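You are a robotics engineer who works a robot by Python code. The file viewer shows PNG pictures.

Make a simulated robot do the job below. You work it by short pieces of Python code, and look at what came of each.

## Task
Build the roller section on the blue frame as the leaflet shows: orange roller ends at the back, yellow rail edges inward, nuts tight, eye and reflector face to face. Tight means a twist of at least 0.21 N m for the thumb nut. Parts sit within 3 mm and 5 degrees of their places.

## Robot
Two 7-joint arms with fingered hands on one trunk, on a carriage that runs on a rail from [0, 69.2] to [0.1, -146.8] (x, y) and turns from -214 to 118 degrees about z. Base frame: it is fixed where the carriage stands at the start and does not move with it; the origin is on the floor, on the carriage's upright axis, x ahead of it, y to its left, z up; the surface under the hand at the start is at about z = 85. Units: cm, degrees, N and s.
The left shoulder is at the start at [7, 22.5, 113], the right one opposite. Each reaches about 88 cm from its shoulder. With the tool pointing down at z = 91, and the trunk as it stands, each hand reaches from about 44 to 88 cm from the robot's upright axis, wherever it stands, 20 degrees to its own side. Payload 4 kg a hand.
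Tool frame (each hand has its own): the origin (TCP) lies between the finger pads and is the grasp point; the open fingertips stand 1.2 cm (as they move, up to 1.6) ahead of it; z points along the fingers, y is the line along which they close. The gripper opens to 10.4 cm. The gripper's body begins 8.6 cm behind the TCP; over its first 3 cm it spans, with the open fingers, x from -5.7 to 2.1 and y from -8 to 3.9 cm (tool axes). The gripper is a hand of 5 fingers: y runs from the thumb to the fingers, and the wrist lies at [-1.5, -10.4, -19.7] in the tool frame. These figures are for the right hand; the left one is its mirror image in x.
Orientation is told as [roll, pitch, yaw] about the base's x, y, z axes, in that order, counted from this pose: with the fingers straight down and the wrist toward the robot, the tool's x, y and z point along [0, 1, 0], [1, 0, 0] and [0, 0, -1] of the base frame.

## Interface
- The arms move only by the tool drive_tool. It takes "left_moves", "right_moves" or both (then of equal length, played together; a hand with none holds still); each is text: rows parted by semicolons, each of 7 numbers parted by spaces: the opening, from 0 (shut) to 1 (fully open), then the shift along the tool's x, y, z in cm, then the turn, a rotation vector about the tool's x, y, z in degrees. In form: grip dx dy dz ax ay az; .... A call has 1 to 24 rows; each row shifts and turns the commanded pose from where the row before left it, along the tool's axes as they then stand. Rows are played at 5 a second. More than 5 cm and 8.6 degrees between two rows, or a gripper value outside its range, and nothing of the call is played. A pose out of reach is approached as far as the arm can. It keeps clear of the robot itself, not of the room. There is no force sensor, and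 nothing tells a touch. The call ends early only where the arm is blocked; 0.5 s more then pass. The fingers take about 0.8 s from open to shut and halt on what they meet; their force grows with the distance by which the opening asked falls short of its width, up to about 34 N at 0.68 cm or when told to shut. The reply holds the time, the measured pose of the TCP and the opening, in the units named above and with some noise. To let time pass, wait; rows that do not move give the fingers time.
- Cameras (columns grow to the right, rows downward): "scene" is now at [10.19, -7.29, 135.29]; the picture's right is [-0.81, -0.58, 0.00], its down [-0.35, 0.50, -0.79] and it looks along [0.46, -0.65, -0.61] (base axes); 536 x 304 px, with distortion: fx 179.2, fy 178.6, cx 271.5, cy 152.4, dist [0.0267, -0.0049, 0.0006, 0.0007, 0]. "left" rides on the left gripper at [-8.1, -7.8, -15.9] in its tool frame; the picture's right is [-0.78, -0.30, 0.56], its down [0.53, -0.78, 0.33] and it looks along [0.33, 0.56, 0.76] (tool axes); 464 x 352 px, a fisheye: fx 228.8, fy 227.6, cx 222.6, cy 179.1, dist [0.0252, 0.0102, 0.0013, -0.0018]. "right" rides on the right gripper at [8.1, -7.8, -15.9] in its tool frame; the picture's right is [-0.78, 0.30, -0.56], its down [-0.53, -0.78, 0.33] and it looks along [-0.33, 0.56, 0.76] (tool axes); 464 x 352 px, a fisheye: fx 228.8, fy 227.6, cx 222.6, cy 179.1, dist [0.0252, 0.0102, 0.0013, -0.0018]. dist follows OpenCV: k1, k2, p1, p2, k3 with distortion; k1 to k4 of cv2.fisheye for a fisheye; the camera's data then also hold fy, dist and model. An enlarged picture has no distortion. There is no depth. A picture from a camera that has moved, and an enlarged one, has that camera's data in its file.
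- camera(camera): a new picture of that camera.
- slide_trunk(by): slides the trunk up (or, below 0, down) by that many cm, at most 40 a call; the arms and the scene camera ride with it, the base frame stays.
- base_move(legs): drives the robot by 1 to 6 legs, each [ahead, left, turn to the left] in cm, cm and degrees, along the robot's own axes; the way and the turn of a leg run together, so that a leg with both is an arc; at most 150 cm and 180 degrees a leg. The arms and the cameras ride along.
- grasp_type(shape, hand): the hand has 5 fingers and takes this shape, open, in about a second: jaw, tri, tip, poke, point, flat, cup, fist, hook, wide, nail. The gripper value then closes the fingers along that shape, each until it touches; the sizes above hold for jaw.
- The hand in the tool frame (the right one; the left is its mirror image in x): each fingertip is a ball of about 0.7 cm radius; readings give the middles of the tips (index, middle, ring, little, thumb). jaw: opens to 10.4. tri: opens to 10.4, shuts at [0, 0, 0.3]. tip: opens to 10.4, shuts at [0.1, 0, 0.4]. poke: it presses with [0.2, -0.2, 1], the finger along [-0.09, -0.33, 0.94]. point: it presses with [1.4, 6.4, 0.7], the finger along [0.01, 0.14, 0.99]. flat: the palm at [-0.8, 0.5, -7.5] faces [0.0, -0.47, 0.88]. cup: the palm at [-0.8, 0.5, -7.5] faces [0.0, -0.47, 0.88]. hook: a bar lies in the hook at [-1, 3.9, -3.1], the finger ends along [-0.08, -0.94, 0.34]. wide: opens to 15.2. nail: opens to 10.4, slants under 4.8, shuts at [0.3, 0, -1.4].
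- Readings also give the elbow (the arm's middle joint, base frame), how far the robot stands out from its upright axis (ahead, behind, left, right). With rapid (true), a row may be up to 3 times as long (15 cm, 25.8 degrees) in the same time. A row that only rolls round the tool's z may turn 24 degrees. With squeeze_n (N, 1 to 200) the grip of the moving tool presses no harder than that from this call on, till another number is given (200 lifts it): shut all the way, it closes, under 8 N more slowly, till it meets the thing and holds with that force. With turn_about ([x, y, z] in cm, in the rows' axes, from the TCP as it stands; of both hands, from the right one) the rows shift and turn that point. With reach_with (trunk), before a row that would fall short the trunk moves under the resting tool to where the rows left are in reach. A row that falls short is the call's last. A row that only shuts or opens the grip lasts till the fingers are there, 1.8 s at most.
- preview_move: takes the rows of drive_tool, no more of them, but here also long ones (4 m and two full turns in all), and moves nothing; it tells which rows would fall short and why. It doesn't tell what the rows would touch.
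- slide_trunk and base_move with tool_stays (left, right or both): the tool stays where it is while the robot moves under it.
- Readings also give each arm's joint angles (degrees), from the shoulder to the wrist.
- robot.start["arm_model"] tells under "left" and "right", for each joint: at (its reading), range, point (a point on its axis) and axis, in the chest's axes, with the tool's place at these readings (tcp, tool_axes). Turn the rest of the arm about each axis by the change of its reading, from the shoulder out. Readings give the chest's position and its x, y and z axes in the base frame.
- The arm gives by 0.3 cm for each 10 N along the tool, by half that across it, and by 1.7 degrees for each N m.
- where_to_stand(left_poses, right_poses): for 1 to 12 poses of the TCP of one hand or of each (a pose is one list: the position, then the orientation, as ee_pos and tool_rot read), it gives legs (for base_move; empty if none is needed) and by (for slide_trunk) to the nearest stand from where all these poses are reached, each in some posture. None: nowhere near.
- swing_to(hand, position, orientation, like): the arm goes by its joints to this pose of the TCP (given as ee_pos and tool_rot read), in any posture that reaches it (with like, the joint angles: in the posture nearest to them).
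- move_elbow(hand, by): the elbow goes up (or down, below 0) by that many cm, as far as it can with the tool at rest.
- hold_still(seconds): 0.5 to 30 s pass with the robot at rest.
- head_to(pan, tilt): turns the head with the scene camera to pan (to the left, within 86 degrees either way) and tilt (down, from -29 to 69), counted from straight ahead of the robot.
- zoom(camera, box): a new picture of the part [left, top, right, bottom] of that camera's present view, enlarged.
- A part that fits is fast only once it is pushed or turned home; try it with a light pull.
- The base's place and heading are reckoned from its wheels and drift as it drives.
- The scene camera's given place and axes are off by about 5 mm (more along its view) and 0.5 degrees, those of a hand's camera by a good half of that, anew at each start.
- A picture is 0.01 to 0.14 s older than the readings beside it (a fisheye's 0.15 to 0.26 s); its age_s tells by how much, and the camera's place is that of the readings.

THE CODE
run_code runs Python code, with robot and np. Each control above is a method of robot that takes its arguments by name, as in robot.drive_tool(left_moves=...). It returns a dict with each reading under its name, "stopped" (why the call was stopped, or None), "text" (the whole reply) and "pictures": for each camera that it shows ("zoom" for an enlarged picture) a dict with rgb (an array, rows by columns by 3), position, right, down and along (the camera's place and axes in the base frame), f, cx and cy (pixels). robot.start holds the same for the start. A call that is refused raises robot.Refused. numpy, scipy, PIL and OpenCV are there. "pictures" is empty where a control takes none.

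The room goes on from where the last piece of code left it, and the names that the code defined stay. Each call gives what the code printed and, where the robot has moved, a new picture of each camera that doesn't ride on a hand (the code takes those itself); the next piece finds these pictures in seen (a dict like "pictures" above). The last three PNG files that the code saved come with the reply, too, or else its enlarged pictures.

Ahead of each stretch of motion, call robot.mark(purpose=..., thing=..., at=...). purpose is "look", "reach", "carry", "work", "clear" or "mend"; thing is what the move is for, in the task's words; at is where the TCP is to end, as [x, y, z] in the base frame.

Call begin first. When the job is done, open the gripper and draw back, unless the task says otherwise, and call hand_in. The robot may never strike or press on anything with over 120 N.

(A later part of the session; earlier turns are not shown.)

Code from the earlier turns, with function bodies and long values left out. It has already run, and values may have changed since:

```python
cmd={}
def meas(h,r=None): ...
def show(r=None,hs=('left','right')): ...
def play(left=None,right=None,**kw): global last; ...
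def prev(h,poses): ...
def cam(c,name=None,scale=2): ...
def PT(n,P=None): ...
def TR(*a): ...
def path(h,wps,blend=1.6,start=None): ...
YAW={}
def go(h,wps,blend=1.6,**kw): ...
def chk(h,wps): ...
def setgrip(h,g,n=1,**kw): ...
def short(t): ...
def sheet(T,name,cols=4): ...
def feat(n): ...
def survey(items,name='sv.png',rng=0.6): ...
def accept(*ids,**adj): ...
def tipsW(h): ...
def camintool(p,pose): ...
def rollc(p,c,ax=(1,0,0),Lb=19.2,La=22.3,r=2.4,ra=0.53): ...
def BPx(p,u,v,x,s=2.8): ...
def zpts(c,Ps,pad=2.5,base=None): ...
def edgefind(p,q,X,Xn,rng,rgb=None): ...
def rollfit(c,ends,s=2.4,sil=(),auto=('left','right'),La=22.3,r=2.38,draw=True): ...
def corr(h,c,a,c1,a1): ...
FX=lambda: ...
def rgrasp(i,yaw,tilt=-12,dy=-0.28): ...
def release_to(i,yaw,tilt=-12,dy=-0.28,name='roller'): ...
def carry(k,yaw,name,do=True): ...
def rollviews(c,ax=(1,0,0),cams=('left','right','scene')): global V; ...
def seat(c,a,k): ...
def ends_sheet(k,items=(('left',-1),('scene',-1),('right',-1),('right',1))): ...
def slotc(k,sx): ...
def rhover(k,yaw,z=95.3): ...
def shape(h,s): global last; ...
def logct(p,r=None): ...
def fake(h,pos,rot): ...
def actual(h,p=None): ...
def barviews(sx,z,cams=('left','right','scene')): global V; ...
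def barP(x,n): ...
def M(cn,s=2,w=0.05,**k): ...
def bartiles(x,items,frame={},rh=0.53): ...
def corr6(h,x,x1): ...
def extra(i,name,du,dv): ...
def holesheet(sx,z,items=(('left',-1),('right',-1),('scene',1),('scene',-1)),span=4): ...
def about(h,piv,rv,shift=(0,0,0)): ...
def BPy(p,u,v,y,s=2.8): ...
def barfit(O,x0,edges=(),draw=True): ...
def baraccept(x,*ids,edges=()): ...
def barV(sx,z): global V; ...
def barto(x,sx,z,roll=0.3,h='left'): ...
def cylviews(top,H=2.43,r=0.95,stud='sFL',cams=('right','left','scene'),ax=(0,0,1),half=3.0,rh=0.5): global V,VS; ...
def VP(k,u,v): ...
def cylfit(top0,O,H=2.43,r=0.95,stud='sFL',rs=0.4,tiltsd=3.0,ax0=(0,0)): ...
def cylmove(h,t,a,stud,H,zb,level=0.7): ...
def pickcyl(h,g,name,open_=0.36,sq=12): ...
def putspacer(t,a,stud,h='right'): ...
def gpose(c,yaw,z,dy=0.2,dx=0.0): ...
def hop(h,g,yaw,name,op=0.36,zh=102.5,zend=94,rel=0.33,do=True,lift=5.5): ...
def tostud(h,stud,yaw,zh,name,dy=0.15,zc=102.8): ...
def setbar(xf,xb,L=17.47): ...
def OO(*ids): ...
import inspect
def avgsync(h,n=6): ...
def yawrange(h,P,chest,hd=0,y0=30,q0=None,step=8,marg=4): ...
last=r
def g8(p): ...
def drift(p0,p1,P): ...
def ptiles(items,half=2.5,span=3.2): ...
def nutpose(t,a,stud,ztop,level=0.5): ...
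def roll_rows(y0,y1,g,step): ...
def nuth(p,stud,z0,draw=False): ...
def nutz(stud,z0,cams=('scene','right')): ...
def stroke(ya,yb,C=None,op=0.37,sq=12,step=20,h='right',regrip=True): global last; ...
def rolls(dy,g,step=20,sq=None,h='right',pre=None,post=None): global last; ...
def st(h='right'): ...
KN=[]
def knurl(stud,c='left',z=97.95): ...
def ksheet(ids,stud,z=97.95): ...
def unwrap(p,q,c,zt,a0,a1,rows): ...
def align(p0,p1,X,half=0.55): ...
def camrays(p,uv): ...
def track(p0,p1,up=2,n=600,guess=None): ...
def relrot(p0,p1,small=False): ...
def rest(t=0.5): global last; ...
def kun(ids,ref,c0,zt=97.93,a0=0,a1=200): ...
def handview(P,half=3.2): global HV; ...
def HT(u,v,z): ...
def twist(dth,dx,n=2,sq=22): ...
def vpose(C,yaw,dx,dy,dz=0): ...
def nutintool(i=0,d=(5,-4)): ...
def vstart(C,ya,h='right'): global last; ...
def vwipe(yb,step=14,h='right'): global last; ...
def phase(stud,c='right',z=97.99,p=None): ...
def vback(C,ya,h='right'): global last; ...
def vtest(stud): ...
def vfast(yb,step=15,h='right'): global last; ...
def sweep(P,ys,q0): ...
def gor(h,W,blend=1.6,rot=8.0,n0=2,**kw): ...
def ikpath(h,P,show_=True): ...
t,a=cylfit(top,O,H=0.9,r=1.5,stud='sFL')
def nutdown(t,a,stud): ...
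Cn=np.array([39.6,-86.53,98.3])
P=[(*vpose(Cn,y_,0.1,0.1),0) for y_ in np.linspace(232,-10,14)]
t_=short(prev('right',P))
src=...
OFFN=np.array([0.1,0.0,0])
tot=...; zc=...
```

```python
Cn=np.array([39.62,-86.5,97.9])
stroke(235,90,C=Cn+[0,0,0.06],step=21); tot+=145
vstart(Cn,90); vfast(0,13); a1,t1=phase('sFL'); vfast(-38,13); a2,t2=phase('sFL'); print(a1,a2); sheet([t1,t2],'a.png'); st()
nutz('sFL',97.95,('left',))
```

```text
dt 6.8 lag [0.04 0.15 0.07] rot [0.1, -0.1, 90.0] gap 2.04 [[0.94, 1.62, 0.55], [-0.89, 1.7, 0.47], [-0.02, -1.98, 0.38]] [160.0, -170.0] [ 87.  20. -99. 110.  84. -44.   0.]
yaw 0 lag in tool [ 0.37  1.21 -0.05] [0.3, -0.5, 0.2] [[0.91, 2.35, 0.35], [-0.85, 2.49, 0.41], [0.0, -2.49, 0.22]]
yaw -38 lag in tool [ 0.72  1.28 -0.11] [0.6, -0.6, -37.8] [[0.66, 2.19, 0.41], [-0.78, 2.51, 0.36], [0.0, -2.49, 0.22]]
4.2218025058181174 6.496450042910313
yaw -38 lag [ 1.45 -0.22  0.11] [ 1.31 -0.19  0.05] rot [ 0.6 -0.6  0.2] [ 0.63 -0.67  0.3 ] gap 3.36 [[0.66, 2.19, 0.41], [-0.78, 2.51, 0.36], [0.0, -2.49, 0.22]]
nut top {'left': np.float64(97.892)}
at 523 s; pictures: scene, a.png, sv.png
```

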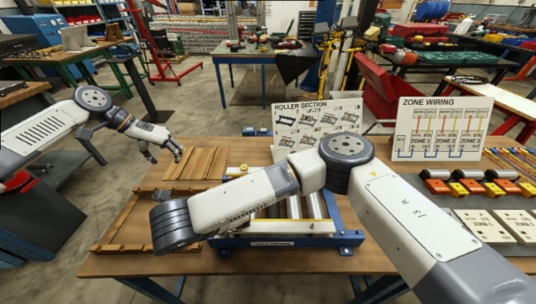

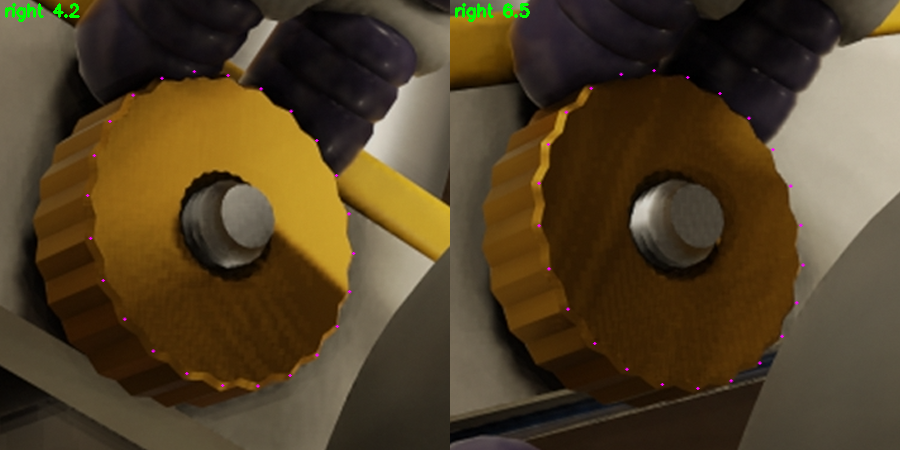

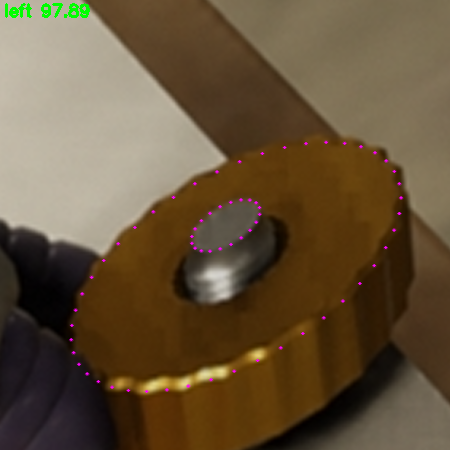

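```python
VO=np.array([0.15,1.45,0])
play(right=[(*vpose(Cn,-38,*VO),0.33)]*3); st()
a0_,t0_=phase('sFL'); print(a0_); KN.clear(); knurl('sFL')
vwipe(-45,7.5); rest(0.5); st(); a1,t1=phase('sFL'); knurl('sFL'); print(a0_,a1); sheet([t0_,t1],'a.png'); ksheet([0,1],'sFL')
```

```text
yaw -38 lag [ 0.81 -0.29 -0.01] [ 0.99 -0.28 -0.01] rot [ 0.3 -0.5  0. ] [ 0.34 -0.54  0.15] gap 3.28 [[0.79, 2.28, 0.34], [-1.14, 2.09, 0.3], [0.0, -2.49, 0.22]]
6.072136625675546
yaw -45 lag in tool [0.2  0.72 0.  ] [0.2, -0.5, -45.0] [[0.83, 2.38, 0.36], [-0.96, 2.22, 0.31], [0.0, -2.49, 0.22]]
yaw -45 lag [ 0.61 -0.35  0.01] [ 0.61 -0.46  0.06] rot [ 0.2 -0.5  0. ] [ 0.26 -0.4  -0.02] gap 3.38 [[0.86, 2.51, 0.42], [-0.72, 2.33, 0.45], [0.0, -2.49, 0.22]]
6.072136625675546 6.308276766712311
at 526 s; pictures: scene, a.png, sv.png
```

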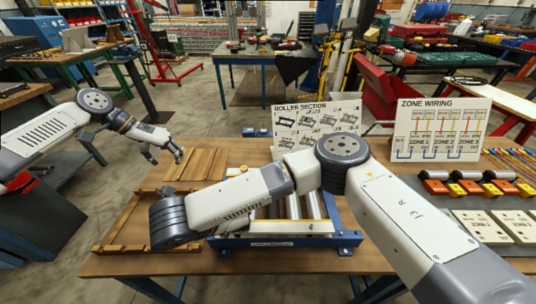

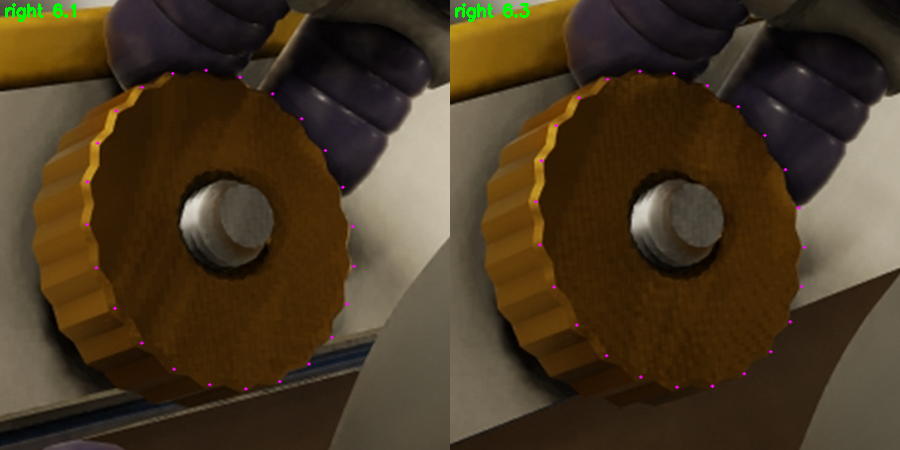

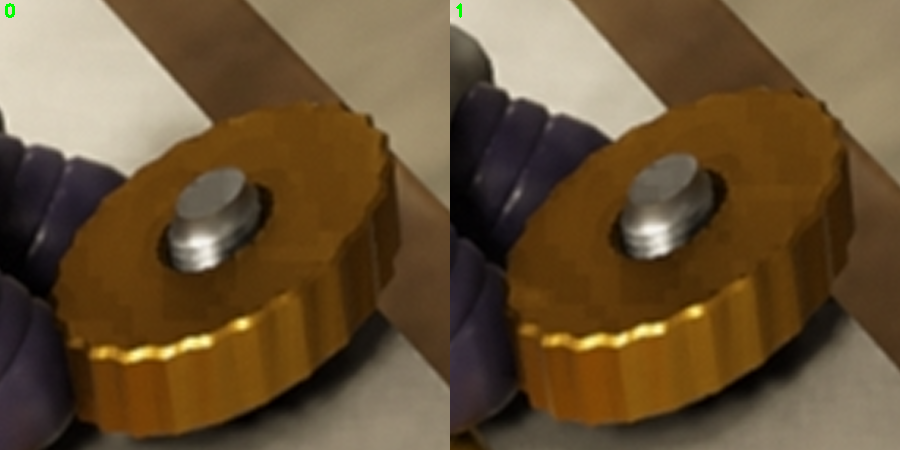

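```python
gN=gpose(PT('n3')+[0.1,0.12,0],175,86.2,0.0,-0.05)
c_=vpose(Cn,-45,0.1,0.0)[0]
W=[(c_+[0,0,4],(0,0,-38),0.42,2.0),((41,-100,104),(0,0,70),0.42),((41.5,-133,102.5),(0,0,165),0.42),((gN[0],gN[1],97),(0,0,175),0.42,3),((gN[0],gN[1],89.5),None,0.42,2.4)]
P=path('right',W,rot=17); print(len(P)); ikpath('right',P)
t_=short(prev('right',P[::2]+[P[-1],(gN,P[-1][1],0.42)])); print(t_)
if 'every row' in t_:
    robot.mark(purpose='clear',thing='third thumb nut',at=list(c_+[0,0,4]))
    play(right=[(vpose(Cn,-45,0.15,0.7)[0],cmd['right'][1],0.36),(c_,cmd['right'][1],0.42),(c_+[0,0,1.6],cmd['right'][1],0.42)])
    robot.mark(purpose='reach',thing='fourth thumb nut',at=list(gN))
    gor('right',W,rot=17); show(hs=['right']); survey({'right':['n3']}); p=cam('right','r0.png',2)
```

```text
24
min [  80.  -15. -109.   84.   53. -108. -154.    0.   23. -149.  122.] 
max [ 110.   65.  -83.  132.  123.  -45.  157.    0.   40. -108.  136.] 
end [  80.   63. -104.   84.  104. -100. -154.    0.   24. -148.  122.] step [ 6. 11.  8.  9. 19. 12. 33.]
every row is in reach
right [41.66, -139.22, 89.5] [0.0, -0.1, 175.0] gap 4.29 J [79.0, 61.0, -104.0, 82.0, 104.0, -100.0, -155.0] elb [24.0, -148.0, 122.0]
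t 532.8 base [-0.12, -96.33, -0.7] chest [0.02, -95.98, 126.14]
0 right n3 off [0.069 0.014] score 2.9
at 533 s; pictures: scene, sv.png, r0.png
```

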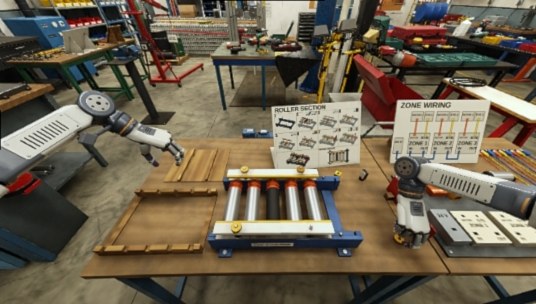

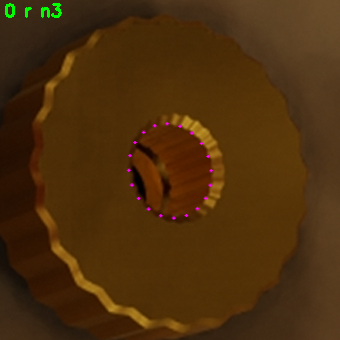

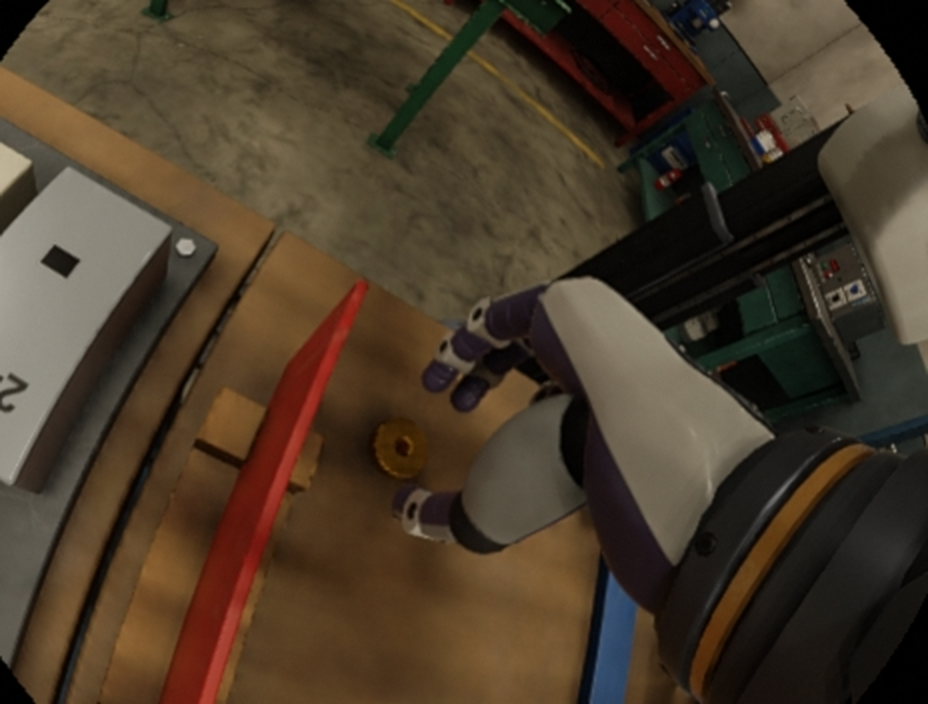

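```python
PL2=cam('right'); PL2z=zpts('right',[(39.8,-145.9,93.9),(39.8,-145.9,86),(48,-145.9,93.9)],1.5)
nt,X,a=nutintool(0,(6,-3)); print(nt,X,a[0],cmd['right'][0])
R_=cmd['right'][1]; gN=cmd['right'][0]+R_@np.array([nt[0]-0.02,nt[1]+0.05,0]); gN[2]=86.2; print(gN)
go('right',[(gN,None,0.42,1.5)]); show(hs=['right'])
setgrip('right',0,squeeze_n=12); print(last['right_finger_gap'],last['right_fingertips'])
handview(np.r_[gN[:2],86.28]); PL3=cam('right','r0.png',2)
```

```text
[0.08  0.247 3.211] [  41.342 -139.281   86.28 ] [  41.6   -139.224   89.491] [  41.43  -139.177   89.5  ]
[  41.129 -139.21    86.2  ]
right [41.29, -139.19, 86.2] [0.0, -0.1, 175.0] gap 4.29 J [75.0, 60.0, -104.0, 80.0, 102.0, -96.0, -157.0] elb [25.0, -147.0, 121.0]
t 534.0 base [-0.12, -96.33, -0.7] chest [0.03, -95.97, 126.14]
2.38 [[0.91, 1.83, 0.42], [-0.95, 1.73, 0.38], [-2.55, -0.73, -5.52], [-3.59, -0.8, -6.15], [0.01, -2.02, 0.34]]
at 535 s; pictures: scene, hv.png, r0.png
```

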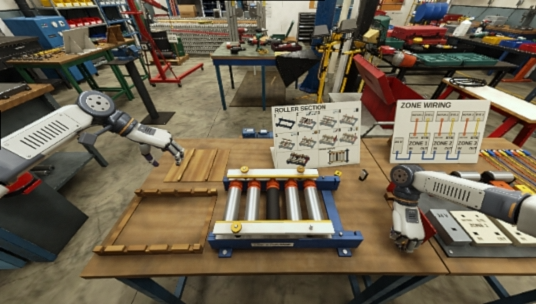

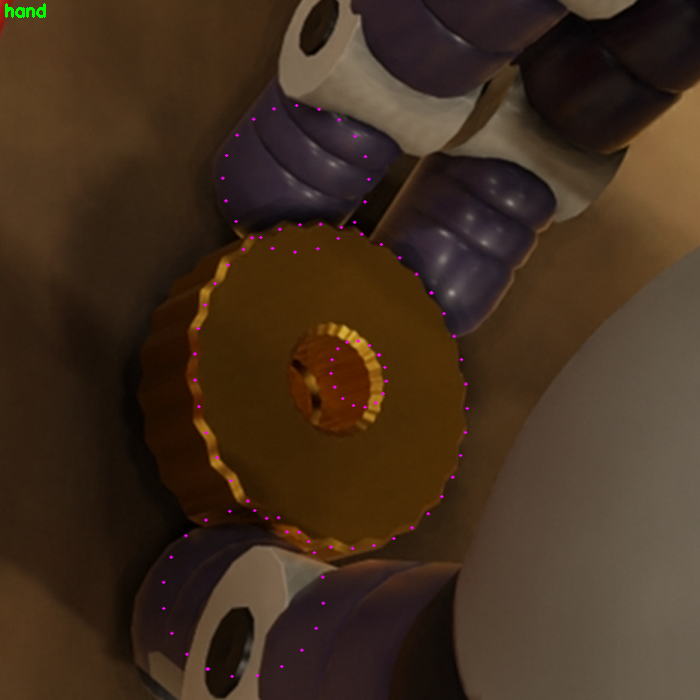

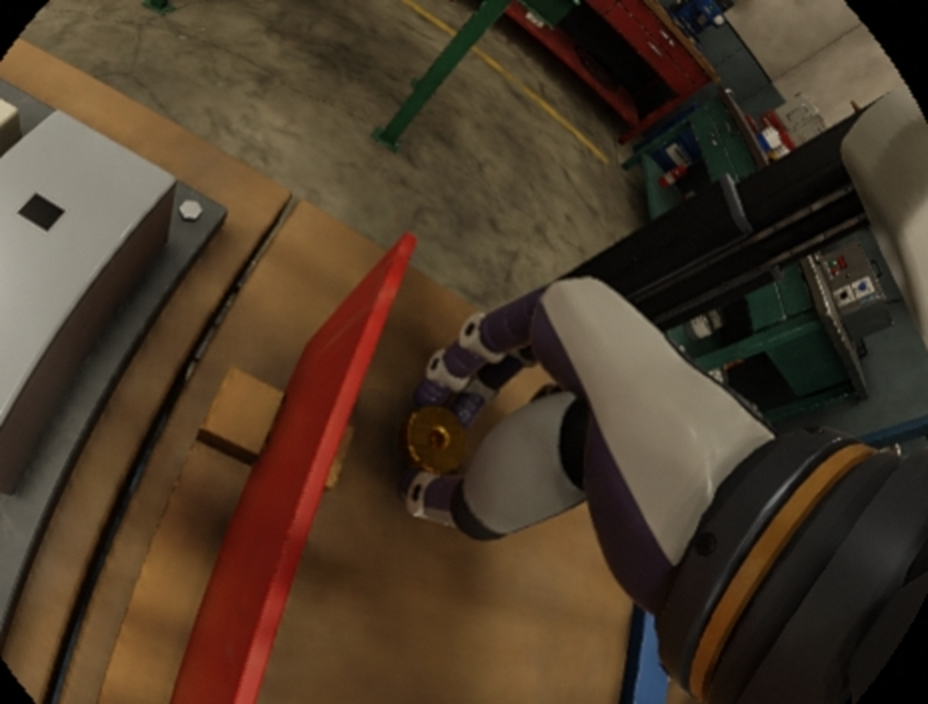

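```python
g=cmd['right'][0].copy(); YA=245
s_=vpose(np.r_[PT('sFR')[:2]+[-0.05,0],100.05],YA,0.1,0.05)[0]
W=[(g+[0,0,2.5],None,0,1.3),((g[0],g[1]+1,98),(0,0,176),0,3.5),((40,-124,102.5),(0,0,210),0),((s_[0],s_[1]-1,102.3),(0,0,YA),0),(s_,None,0,1.2)]
ikpath('right',path('right',W))
t_=short(chk('right',W)); print(YA,t_)
if 'every row' in t_:
    robot.mark(purpose='carry',thing='fourth thumb nut',at=list(s_))
    gor('right',W); show(hs=['right']); print(last['right_fingertips'], last.get("right joints allow a turn about the tool's z of"))
    top=np.r_[PT('sFR')[:2],100.15]
    cylviews(top,H=0.9,r=1.5,stud='sFR',half=2.8)
    Cn=np.r_[PT('sFR')[:2],98.1]
    for ye in (30,0,-20):
        P=[(*vpose(Cn,y_,0.1,0.0),0) for y_ in np.linspace(YA,ye,16)]; print(ye,short(prev('right',P)))
    ikpath('right',P)
```

```text
min [  74.   18. -115.   81.  102. -108. -159.    0.   23. -149.  121.] 
max [ 105.   65. -101.  112.  112.  -97. -150.    0.   39. -127.  134.] 
end [ 102.   18. -114.  109.  108. -101. -159.    0.   39. -127.  132.] step [6. 7. 3. 5. 2. 3. 2.]
245 every row is in reach
right [39.48, -107.79, 99.85] [-0.1, 0.0, -115.2] gap 2.28 J [102.0, 17.0, -114.0, 108.0, 108.0, -102.0, -159.0] elb [39.0, -127.0, 132.0]
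t 539.6 base [-0.12, -96.33, -0.7] chest [0.03, -96.08, 125.84]
[[0.96, 1.79, 0.35], [-0.95, 1.73, 0.38], [-2.51, -0.41, -6.47], [-3.65, -0.56, -6.97], [-0.11, -1.87, 0.37]] [170.0, -20.0]
30 every row is in reach
0 every row is in reach
-20 every row is in reach
min [  65.   18. -115.  100.   33. -107. -159.    0.   24. -148.  116.] 
max [ 100.   62.  -83.  142.  122.  -49.  119.    0.   40. -127.  131.] 
end [  78.   37.  -98.  139.   41. -107.  119.    0.   35. -138.  120.] step [10.  8. 10.  6. 19. 16. 29.]
at 540 s; pictures: scene, sv.png
```

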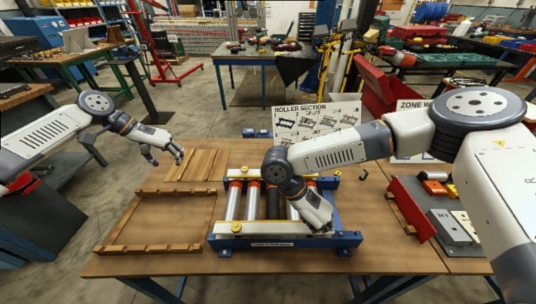

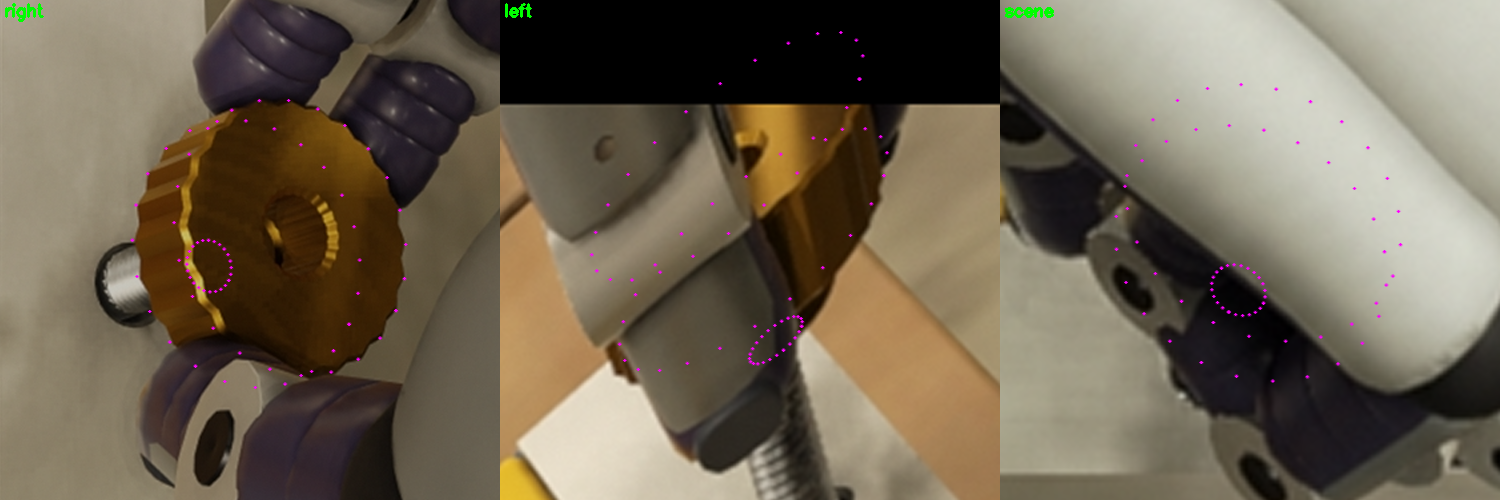

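```python
O=[('c','right',301,235,0),('rim','right',405,250,0.03),('rim','right',272,100,0.03),('rim','right',185,230,0.05),('rim','right',325,377,0.05),('rim','right',136,230,0.9),('base','right',132,285),
   ('ss','left',806,385),('ss','left',827,480),('ss','left',748,462),('ss','left',759,495),('sil','left',884,165),('sil','left',611,362),('rim','left',862,235,0.9),('rim','left',838,272,0.9),('rim','left',795,186,0.05),('rim','left',835,150,0.05)]
ap,aR=actual('right'); top=np.r_[PT('sFR')[:2],100.05]
t,a=cylfit(top,O,H=0.9,r=1.5,stud='sFR')
print('in tool',aR.T@(t-ap), aR.T@a, ap,cmd['right'][0])
```

```text
top [  39.528 -107.983  100.091] tilt [-3.604 -1.401] +- [0.035 0.044 0.076 1.275 1.887] bottom - stud [-0.097  0.116  0.844] max res 2.9
in tool [-0.121 -0.007 -0.073] [-0.046  0.05  -0.998] [  39.635 -108.04   100.019] [  39.562 -107.99   100.05 ]
at 540 s; pictures: fit.png
```

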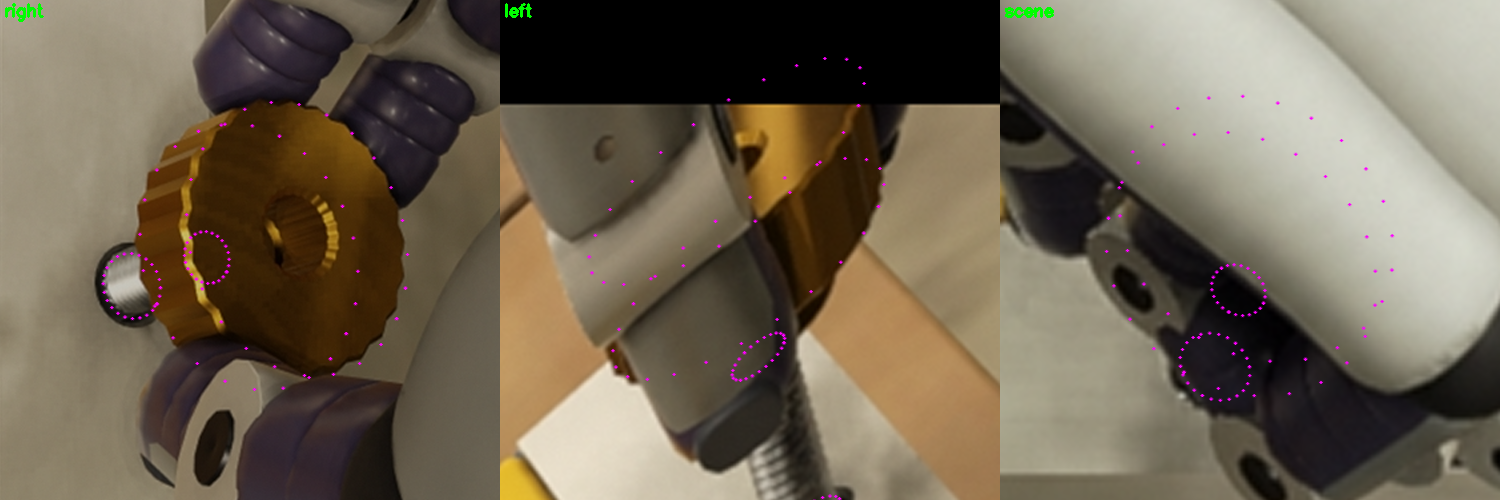

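```python
O2=[o for o in O if not(o[1]=='left' and o[0]=='rim')]
t,a=cylfit(top,O2,H=0.9,r=1.5,stud='sFR',tiltsd=1.2)
print('in tool',aR.T@(t-ap), aR.T@a)
if np.abs((t-a*0.9-PT('sFR'))[:2]).max()<0.3: nutdown(t,a,'sFR')
```

```text
top [  39.559 -107.977  100.111] tilt [-1.19  -0.088] +- [0.045 0.047 0.095 1.296 1.06 ] bottom - stud [-0.104  0.102  0.862] max res 2.8
in tool [-0.096 -0.025 -0.092] [-0.018  0.012 -1.   ]
[-0.082  0.2   -0.2  ] [-0.14   0.051 -0.099]
yaw 245.00132275277818 lag [ 0.01  0.08 -0.06] [0.01 0.28 0.07] rot [  -0.6   -0.2 -360.1] [  -0.49   -0.12 -360.11] gap 2.24 [[0.96, 1.79, 0.35], [-0.94, 1.7, 0.36], [-0.04, -1.97, 0.27]]
at 542 s; pictures: scene, fit.png, hv.png
```

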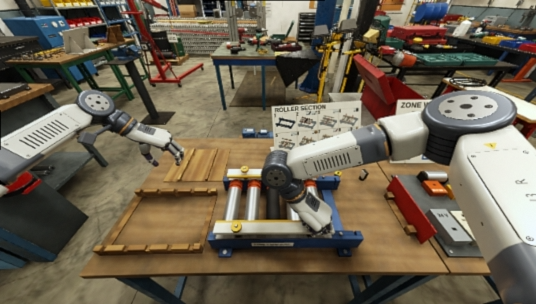

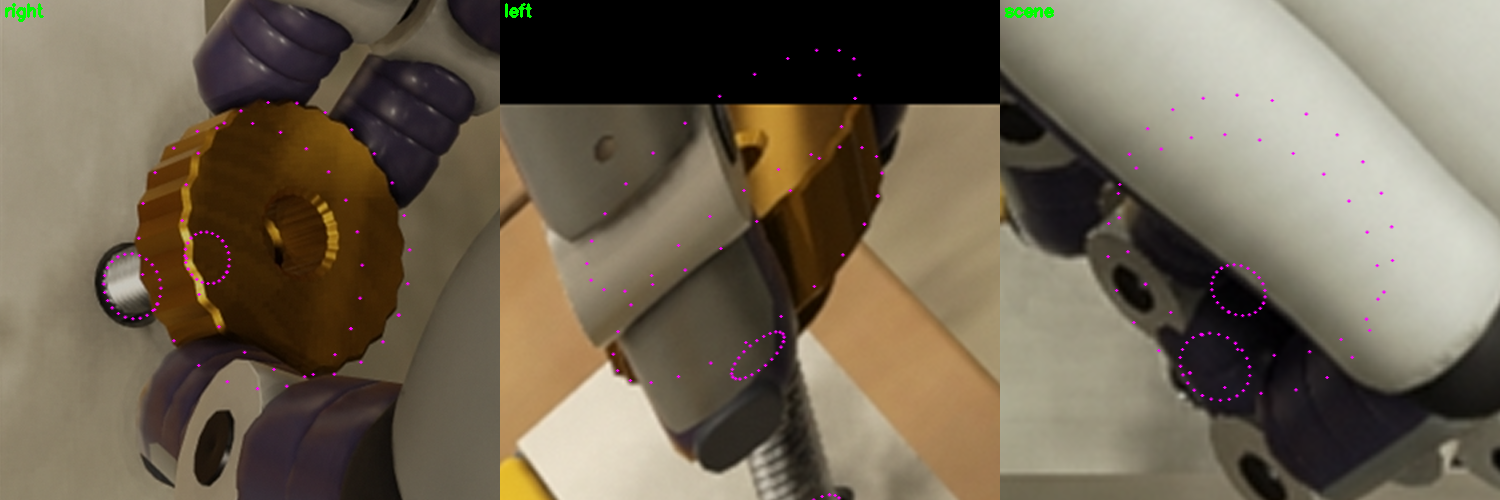

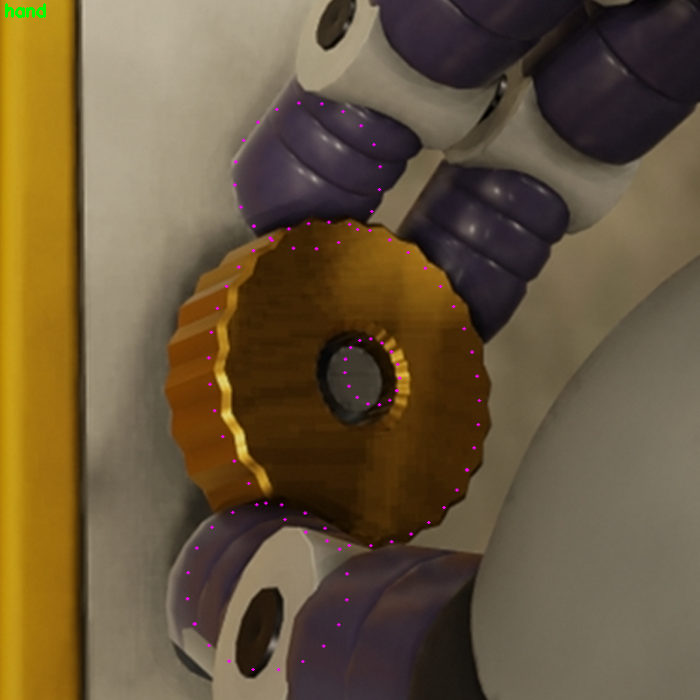

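```python
OFFN=np.array([0.02,0.0,0]); print(cmd['right'][0]+cmd['right'][1]@OFFN)
Cn=np.array([39.67,-108.05,98.25])
robot.mark(purpose='work',thing='fourth thumb nut',at=[39.67,-108.05,98.2])
play(right=[(*vpose(Cn,239,*OFFN),0.0)]); YAW['right']=239
stroke(239,-5,regrip=False,step=17); tot=250
nutz('sFR',98.38,('left',)); handview(Cn); print(last['chest position'])
```

```text
[  39.688 -108.1     98.339]
dt 3.9 lag [-0.11  0.01  0.15] rot [0.7, -0.3, -5.0] gap 2.32 [[0.86, 1.84, 0.31], [-0.89, 1.65, 0.37], [-0.15, -1.92, 0.27]] [60.0, -270.0] [  85.   42. -104.  142.   38.  -93.  108.]
nut top {'left': np.float64(98.327)}
[0.01, -96.02, 125.58]
at 546 s; pictures: scene, sv.png, hv.png
```

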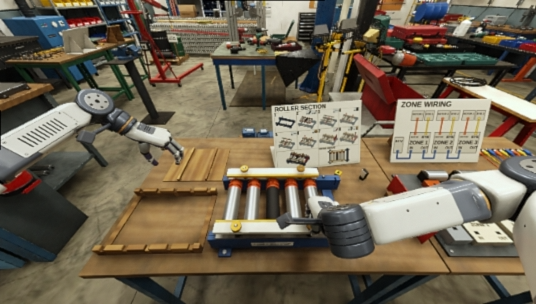

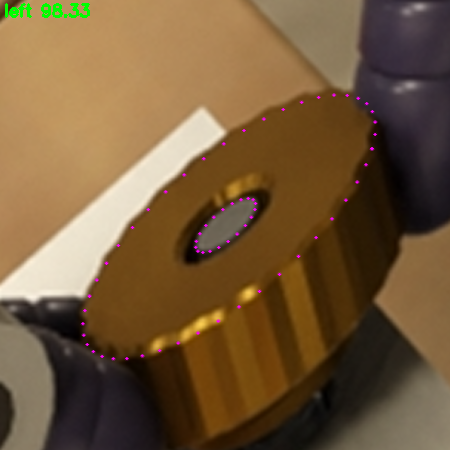

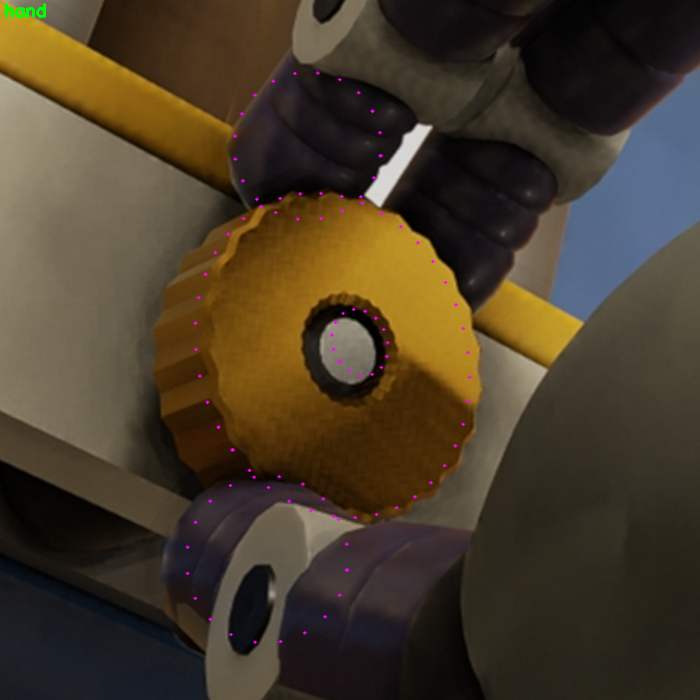

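```python
OFFN=np.array([0.06,0.0,0]); zc=98.33
for i in range(4):
    if not stroke(245,-5,C=(39.67,-108.05,zc-0.08),step=21): break
    zc-=0.08; tot+=250
    nutz('sFR',zc,('left',))
    if abs(last['right_fingertips'][4][0])>0.5: break
print(tot); handview(np.r_[PT('sFR')[:2],zc])
```

```text
dt 8.3 lag [0.09 0.11 0.  ] rot [0.6, -0.4, -4.8] gap 2.17 [[0.87, 1.69, 0.44], [-0.81, 1.68, 0.38], [0.03, -2.07, 0.27]] [60.0, -270.0] [  83.   43. -102.  142.   37.  -94.  106.]
nut top {'left': np.float64(98.233)}
dt 8.7 lag [0.07 0.06 0.07] rot [0.5, -0.4, -5.0] gap 2.22 [[0.79, 1.78, 0.39], [-0.84, 1.68, 0.39], [0.03, -2.07, 0.27]] [60.0, -270.0] [  84.   42. -104.  142.   37.  -93.  107.]
nut top {'left': np.float64(98.153)}
dt 9.0 lag [-0.01  0.09 -0.04] rot [0.6, -0.2, -4.5] gap 2.05 [[0.92, 1.83, 0.45], [-0.89, 1.83, 0.35], [0.08, -1.88, 0.32]] [60.0, -270.0] [  83.   43. -103.  142.   37.  -93.  106.]
nut top {'left': np.float64(98.059)}
dt 8.5 lag [-0.15 -0.04 -0.16] rot [0.4, 0.1, -4.7] gap 1.63 [[1.01, 1.47, 0.37], [-1.03, 1.36, 0.17], [-0.46, -1.34, 0.19]] [60.0, -270.0] [  81.   43. -101.  142.   37.  -94.  105.]
nut top {'left': np.float64(97.977)}
1250
at 581 s; pictures: scene, sv.png, hv.png
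```

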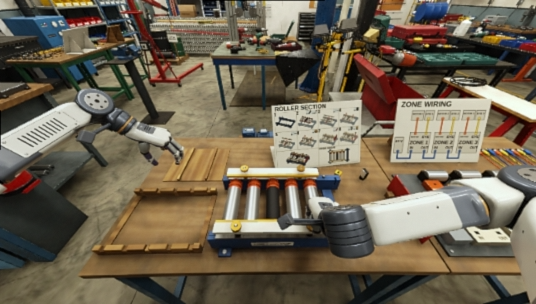

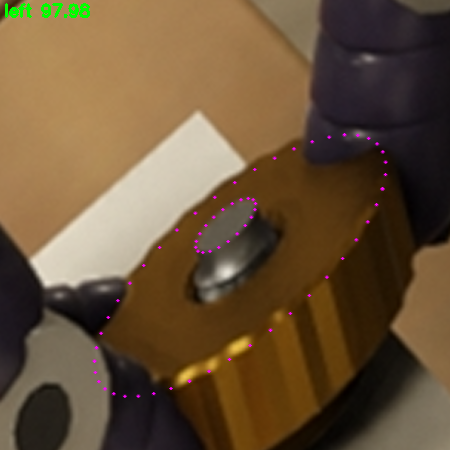

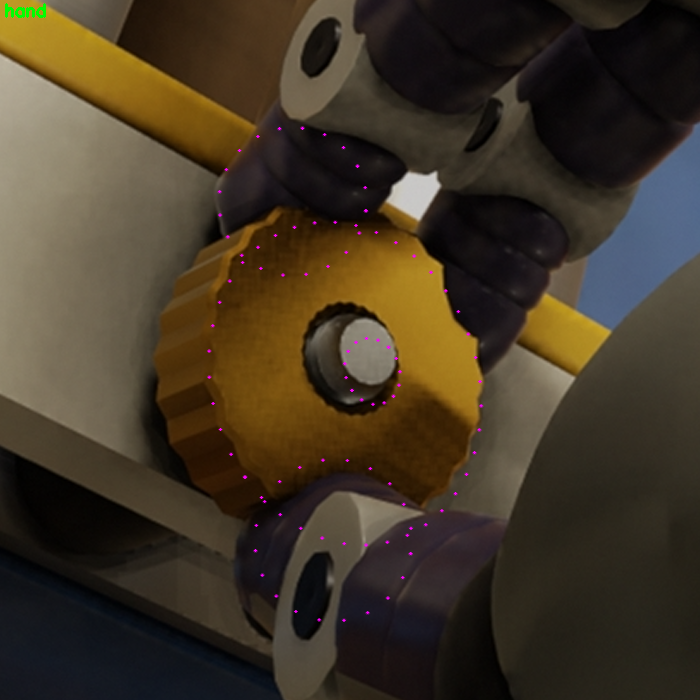

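```python
Cn=np.array([39.67,-108.05,97.92]); VO=np.array([0.2,1.55,0])
stroke(245,100,C=Cn+[0,0,0.08],step=21); tot+=145
vstart(Cn,100); vfast(-8,13.5); a1,t1=phase('sFR'); vfast(-46,13); a2,t2=phase('sFR'); print(a1,a2); sheet([t1,t2],'a.png'); st()
nutz('sFR',97.92,('left',))
```

```text
dt 7.0 lag [0.06 0.19 0.05] rot [0.2, -0.1, 100.3] gap 2.03 [[0.86, 1.7, 0.41], [-0.93, 1.65, 0.34], [0.0, -2.05, 0.3]] [20.0, -160.0] [ 77.  55. -91. 118. 104. -55. -46.]
yaw -8 lag in tool [-0.04  0.71 -0.08] [0.3, -0.2, 12.8] [[0.92, 2.22, 0.38], [-0.79, 2.19, 0.41], [-0.14, -2.52, 0.33]]
yaw -46 lag in tool [-0.21  0.55 -0.08] [0.1, -0.2, -25.7] [[0.94, 2.44, 0.36], [-0.87, 2.5, 0.37], [-0.14, -2.52, 0.33]]
8.798580089047507 7.8728402112187785
yaw -46 lag [ 0.23 -0.54  0.08] [ 0.22 -0.53 -0.01] rot [ 0.1 -0.2 20.3] [ 0.07 -0.32 20.28] gap 3.42 [[0.94, 2.44, 0.36], [-0.87, 2.5, 0.37], [-0.14, -2.52, 0.33]]
nut top {'left': np.float64(97.635)}
at 593 s; pictures: scene, a.png, sv.png
```

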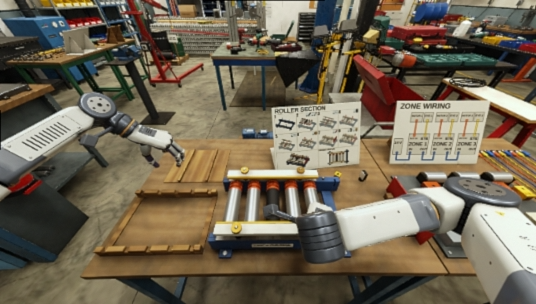

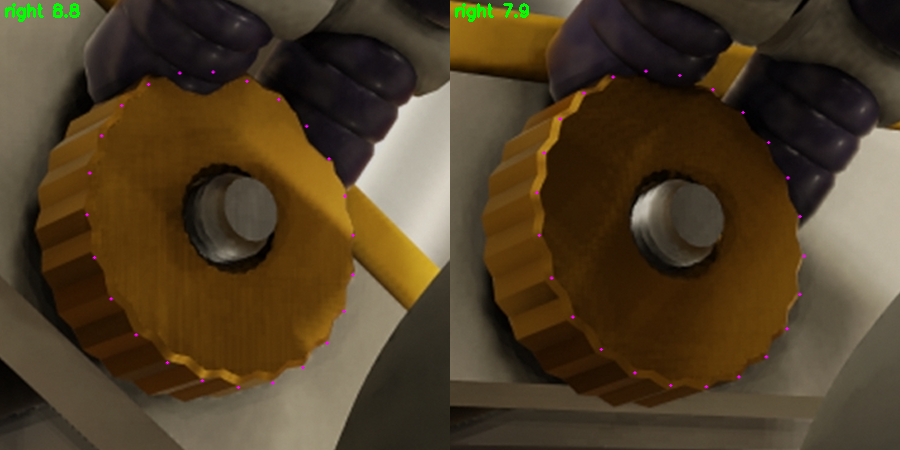

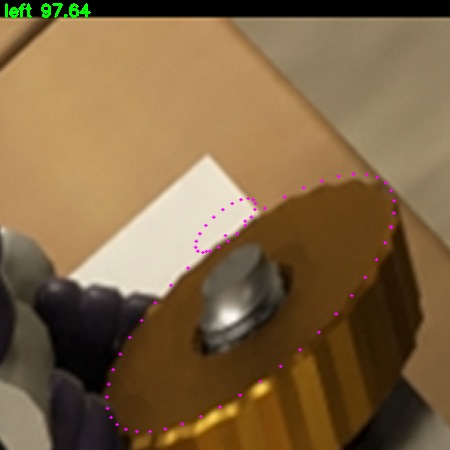

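```python
print(last['text'][:1500])
YAW['right']=-25.6; cmd['right']=vpose(Cn,-25.6,*VO); R_=cmd['right'][1]
print('lag in tool',R_.T@(meas('right')[0]-cmd['right'][0]), R_.T@(actual('right')[0]-cmd['right'][0]))
P=[(*vpose(Cn,y_,*VO),0.33) for y_ in (-33,-41,-49,-57,-64)]; print(prev('right',P))
```

```text
time: 593.0
left_ee_pos: [58.01, -62.1, 106.02]
left_tool_rot: [0.0, -0.2, -79.8]
left_finger_gap: 5.23
left_shape: tri
left_fingertips: [[-0.87, 3.38, 0.42], [0.86, 3.27, 0.37], [2.46, -0.75, -5.47], [3.82, -0.76, -6.16], [0.1, -3.38, 0.32]]
left_joint angles: [76.9, 59.4, -71.0, 74.8, 115.4, -80.0, -66.8]
left_elbow: [26.12, -45.71, 122.88]
right_ee_pos: [38.68, -107.61, 98.0]
right_tool_rot: [0.1, -0.2, -25.7]
right_finger_gap: 3.42
right_shape: tri
right_fingertips: [[0.94, 2.44, 0.36], [-0.87, 2.5, 0.37], [-2.49, -0.71, -5.49], [-3.58, -0.82, -6.19], [-0.14, -2.52, 0.33]]
right_joint angles: [70.7, 33.5, -93.0, 138.2, 38.0, -115.2, 121.9]
right_elbow: [34.27, -136.04, 116.7]
right joints allow a turn about the tool's z of: [40.0, -290.0]
trunk travel left (down, up): [-76.1, 17.9]
robot x, y, heading: [-0.12, -96.33, -0.7]
stands out: [64.1, 22.8, 187.3, 72.9]
chest position: [0.15, -96.02, 126.48]
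chest axes: [[1.0, -0.0088, -0.0005], [0.0088, 1.0, 0.0002], [0.0005, -0.0002, 1.0]]
head pan, tilt: [0.0, 40.0]
lag in tool [ 0.169  0.467 -0.08 ] [0.174 0.452 0.007]
every row is in reach
right fingertips at the last pose, as now bent (base frame): [[41.0, -108.5, 97.4], [39.3, -109.3, 97.4], [36.5, -107.1, 103.3], [35.5, -107.5, 104.0], [37.9, -104.4, 97.5]]
at 593 s; pictures: scene
```

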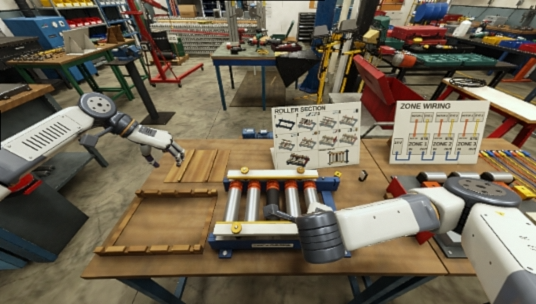

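```python
VO=np.array([0.25,1.8,0]); play(right=[(*vpose(Cn,-25.6,*VO),0.33)]*2); a0_,t0_=phase('sFR')
vfast(-48.1,11.3); a1,t1=phase('sFR'); print(a0_,a1); sheet([t0_,t1],'a.png'); st(); print(last['text'][:200])
```

```text
yaw -48.1 lag in tool [0.21 0.36 0.02] [-0.3, -0.5, -48.1] [[0.89, 2.78, 0.41], [-0.93, 2.7, 0.49], [-0.14, -2.52, 0.33]]
8.528758895606764 9.485473790678322
yaw -48.1 lag [ 0.4  -0.12 -0.02] [ 0.44 -0.23  0.16] rot [-0.3 -0.5  0. ] [-0.31 -0.39 -0.1 ] gap 3.67 [[0.89, 2.78, 0.41], [-0.93, 2.7, 0.49], [-0.14, -2.52, 0.33]]
time: 594.9
left_ee_pos: [58.03, -62.11, 105.99]
left_tool_rot: [0.0, -0.1, -79.8]
left_finger_gap: 5.23
left_shape: tri
left_fingertips: [[-0.87, 3.38, 0.42], [0.86, 3.27, 0.37], [2.46, -0.75, -5.47]
at 595 s; pictures: scene, a.png
```

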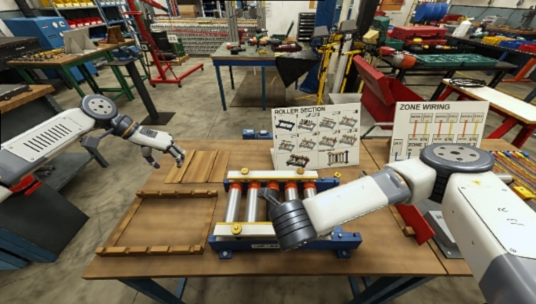

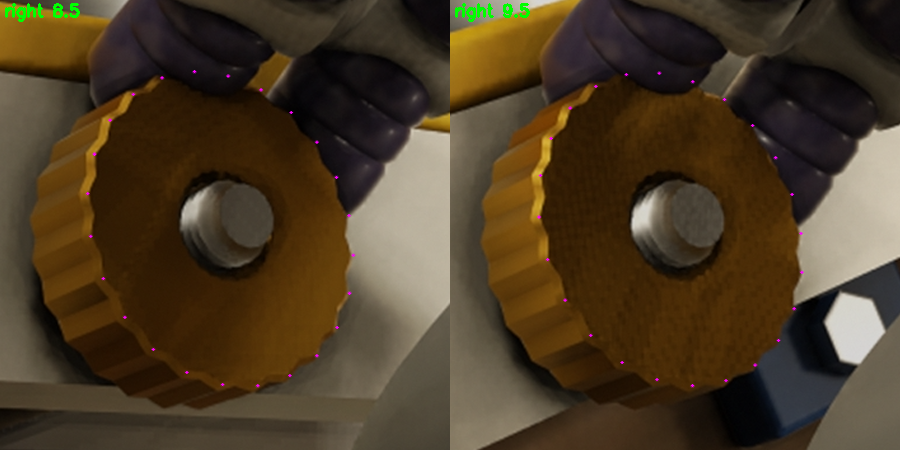

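```python
VO=np.array([0.25,1.8,0]); Cn[2]=97.92
vback(Cn,135); print(last['right_tool_rot'], cmd['right'][1].T@(meas('right')[0]-cmd['right'][0]))
vfast(93,14); a2,t2=phase('sFR'); print(a1,a2); sheet([t1,t2],'a.png'); st()
```

```text
[0.0, -0.5, 135.5] [-0.266  0.35  -0.02 ]
yaw 93 lag in tool [-0.18  0.48 -0.04] [0.1, -0.3, 93.5] [[0.88, 2.92, 0.52], [-0.88, 2.51, 0.44], [0.01, -2.47, 0.18]]
9.485473790678322 0.5733723992437599
yaw 93 lag [0.16 0.48 0.04] [ 0.2   0.4  -0.01] rot [ 0.1 -0.3  0.5] [ 0.2  -0.34  0.6 ] gap 3.73 [[0.88, 2.92, 0.52], [-0.88, 2.51, 0.44], [0.01, -2.47, 0.18]]
at 600 s; pictures: scene, a.png
```

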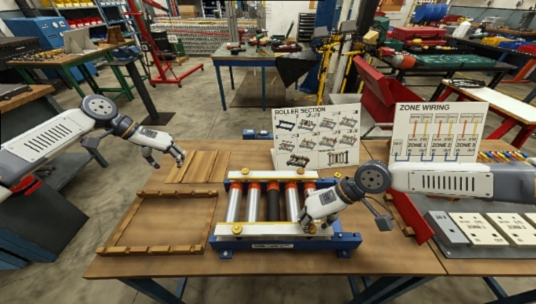

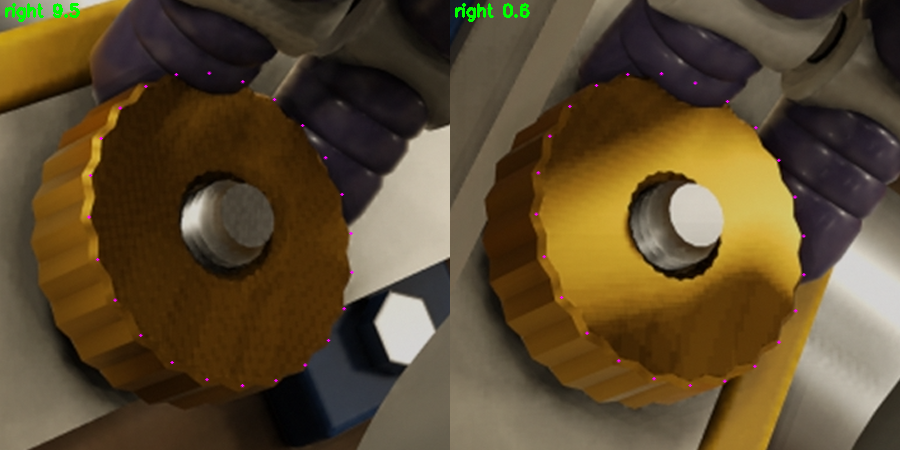

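```python
vtest('sFR'); st(); KN.clear(); knurl('sFR'); ksheet([0],'sFR')
```

```text
yaw 86 lag in tool [-0.26  0.52  0.02] [-0.1, -0.1, 86.5] [[0.99, 2.86, 0.5], [-0.87, 2.57, 0.38], [0.01, -2.47, 0.18]]
phase 3.5 3.2 nut followed 0.3
yaw 86 lag [ 0.32  0.5  -0.01] [0.33 0.41 0.13] rot [-0.2 -0.1  0.5] [-0.21 -0.17  0.35] gap 3.8 [[0.99, 2.86, 0.5], [-0.87, 2.57, 0.38], [0.01, -2.47, 0.18]]
at 602 s; pictures: scene, a.png, sv.png
```

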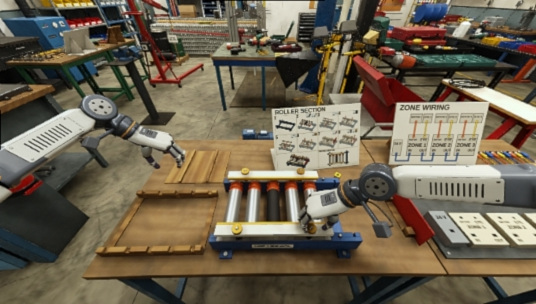

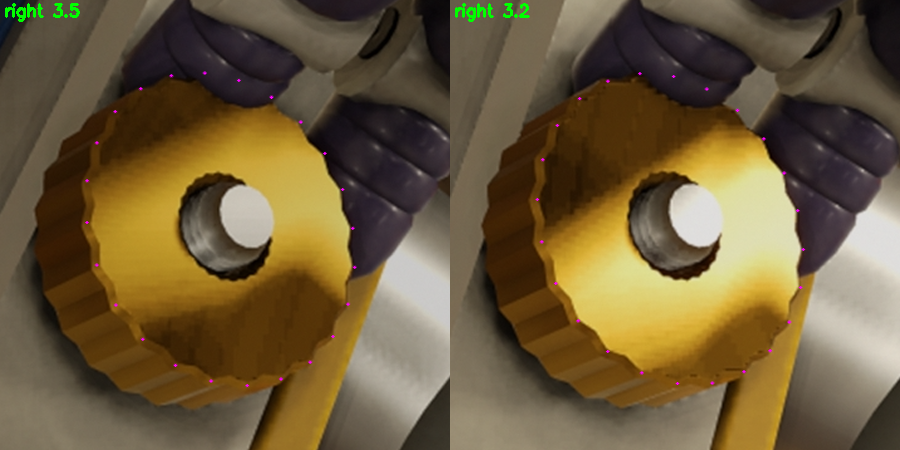

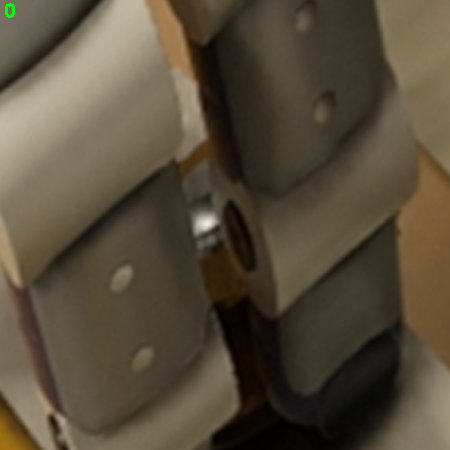

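```python
VO=np.array([0.25,2.0,0]); play(right=[(*vpose(Cn,86,*VO),0.33)])
p,R=cmd['right']
last=robot.drive_tool(right_moves='; '.join(roll_rows(86,46,0.33,20)),turn_about=[float(v) for v in VO],rapid=True)
cmd['right']=vpose(Cn,46,*VO); YAW['right']=46; R_=cmd['right'][1]
print(last['stopped'],last['right_tool_rot'],R_.T@(meas('right')[0]-cmd['right'][0]),np.array(last['right_fingertips'])[[0,1]].tolist(),last['time'])
rest(0.5); print(last['right_tool_rot'],R_.T@(meas('right')[0]-cmd['right'][0]),np.array(last['right_fingertips'])[[0,1]].tolist())
a3,t3=phase('sFR'); print(a3); sheet([t3],'a.png')
```

```text
None [-0.3, -0.2, 46.1] [-0.211  0.457 -0.05 ] [[1.11, 3.05, 0.47], [-1.0, 2.66, 0.39]] 604.2
[-0.3, -0.2, 46.1] [-0.168  0.416 -0.03 ] [[1.06, 3.09, 0.5], [-1.0, 2.66, 0.39]]
13.85074610781589
at 605 s; pictures: scene, a.png
```

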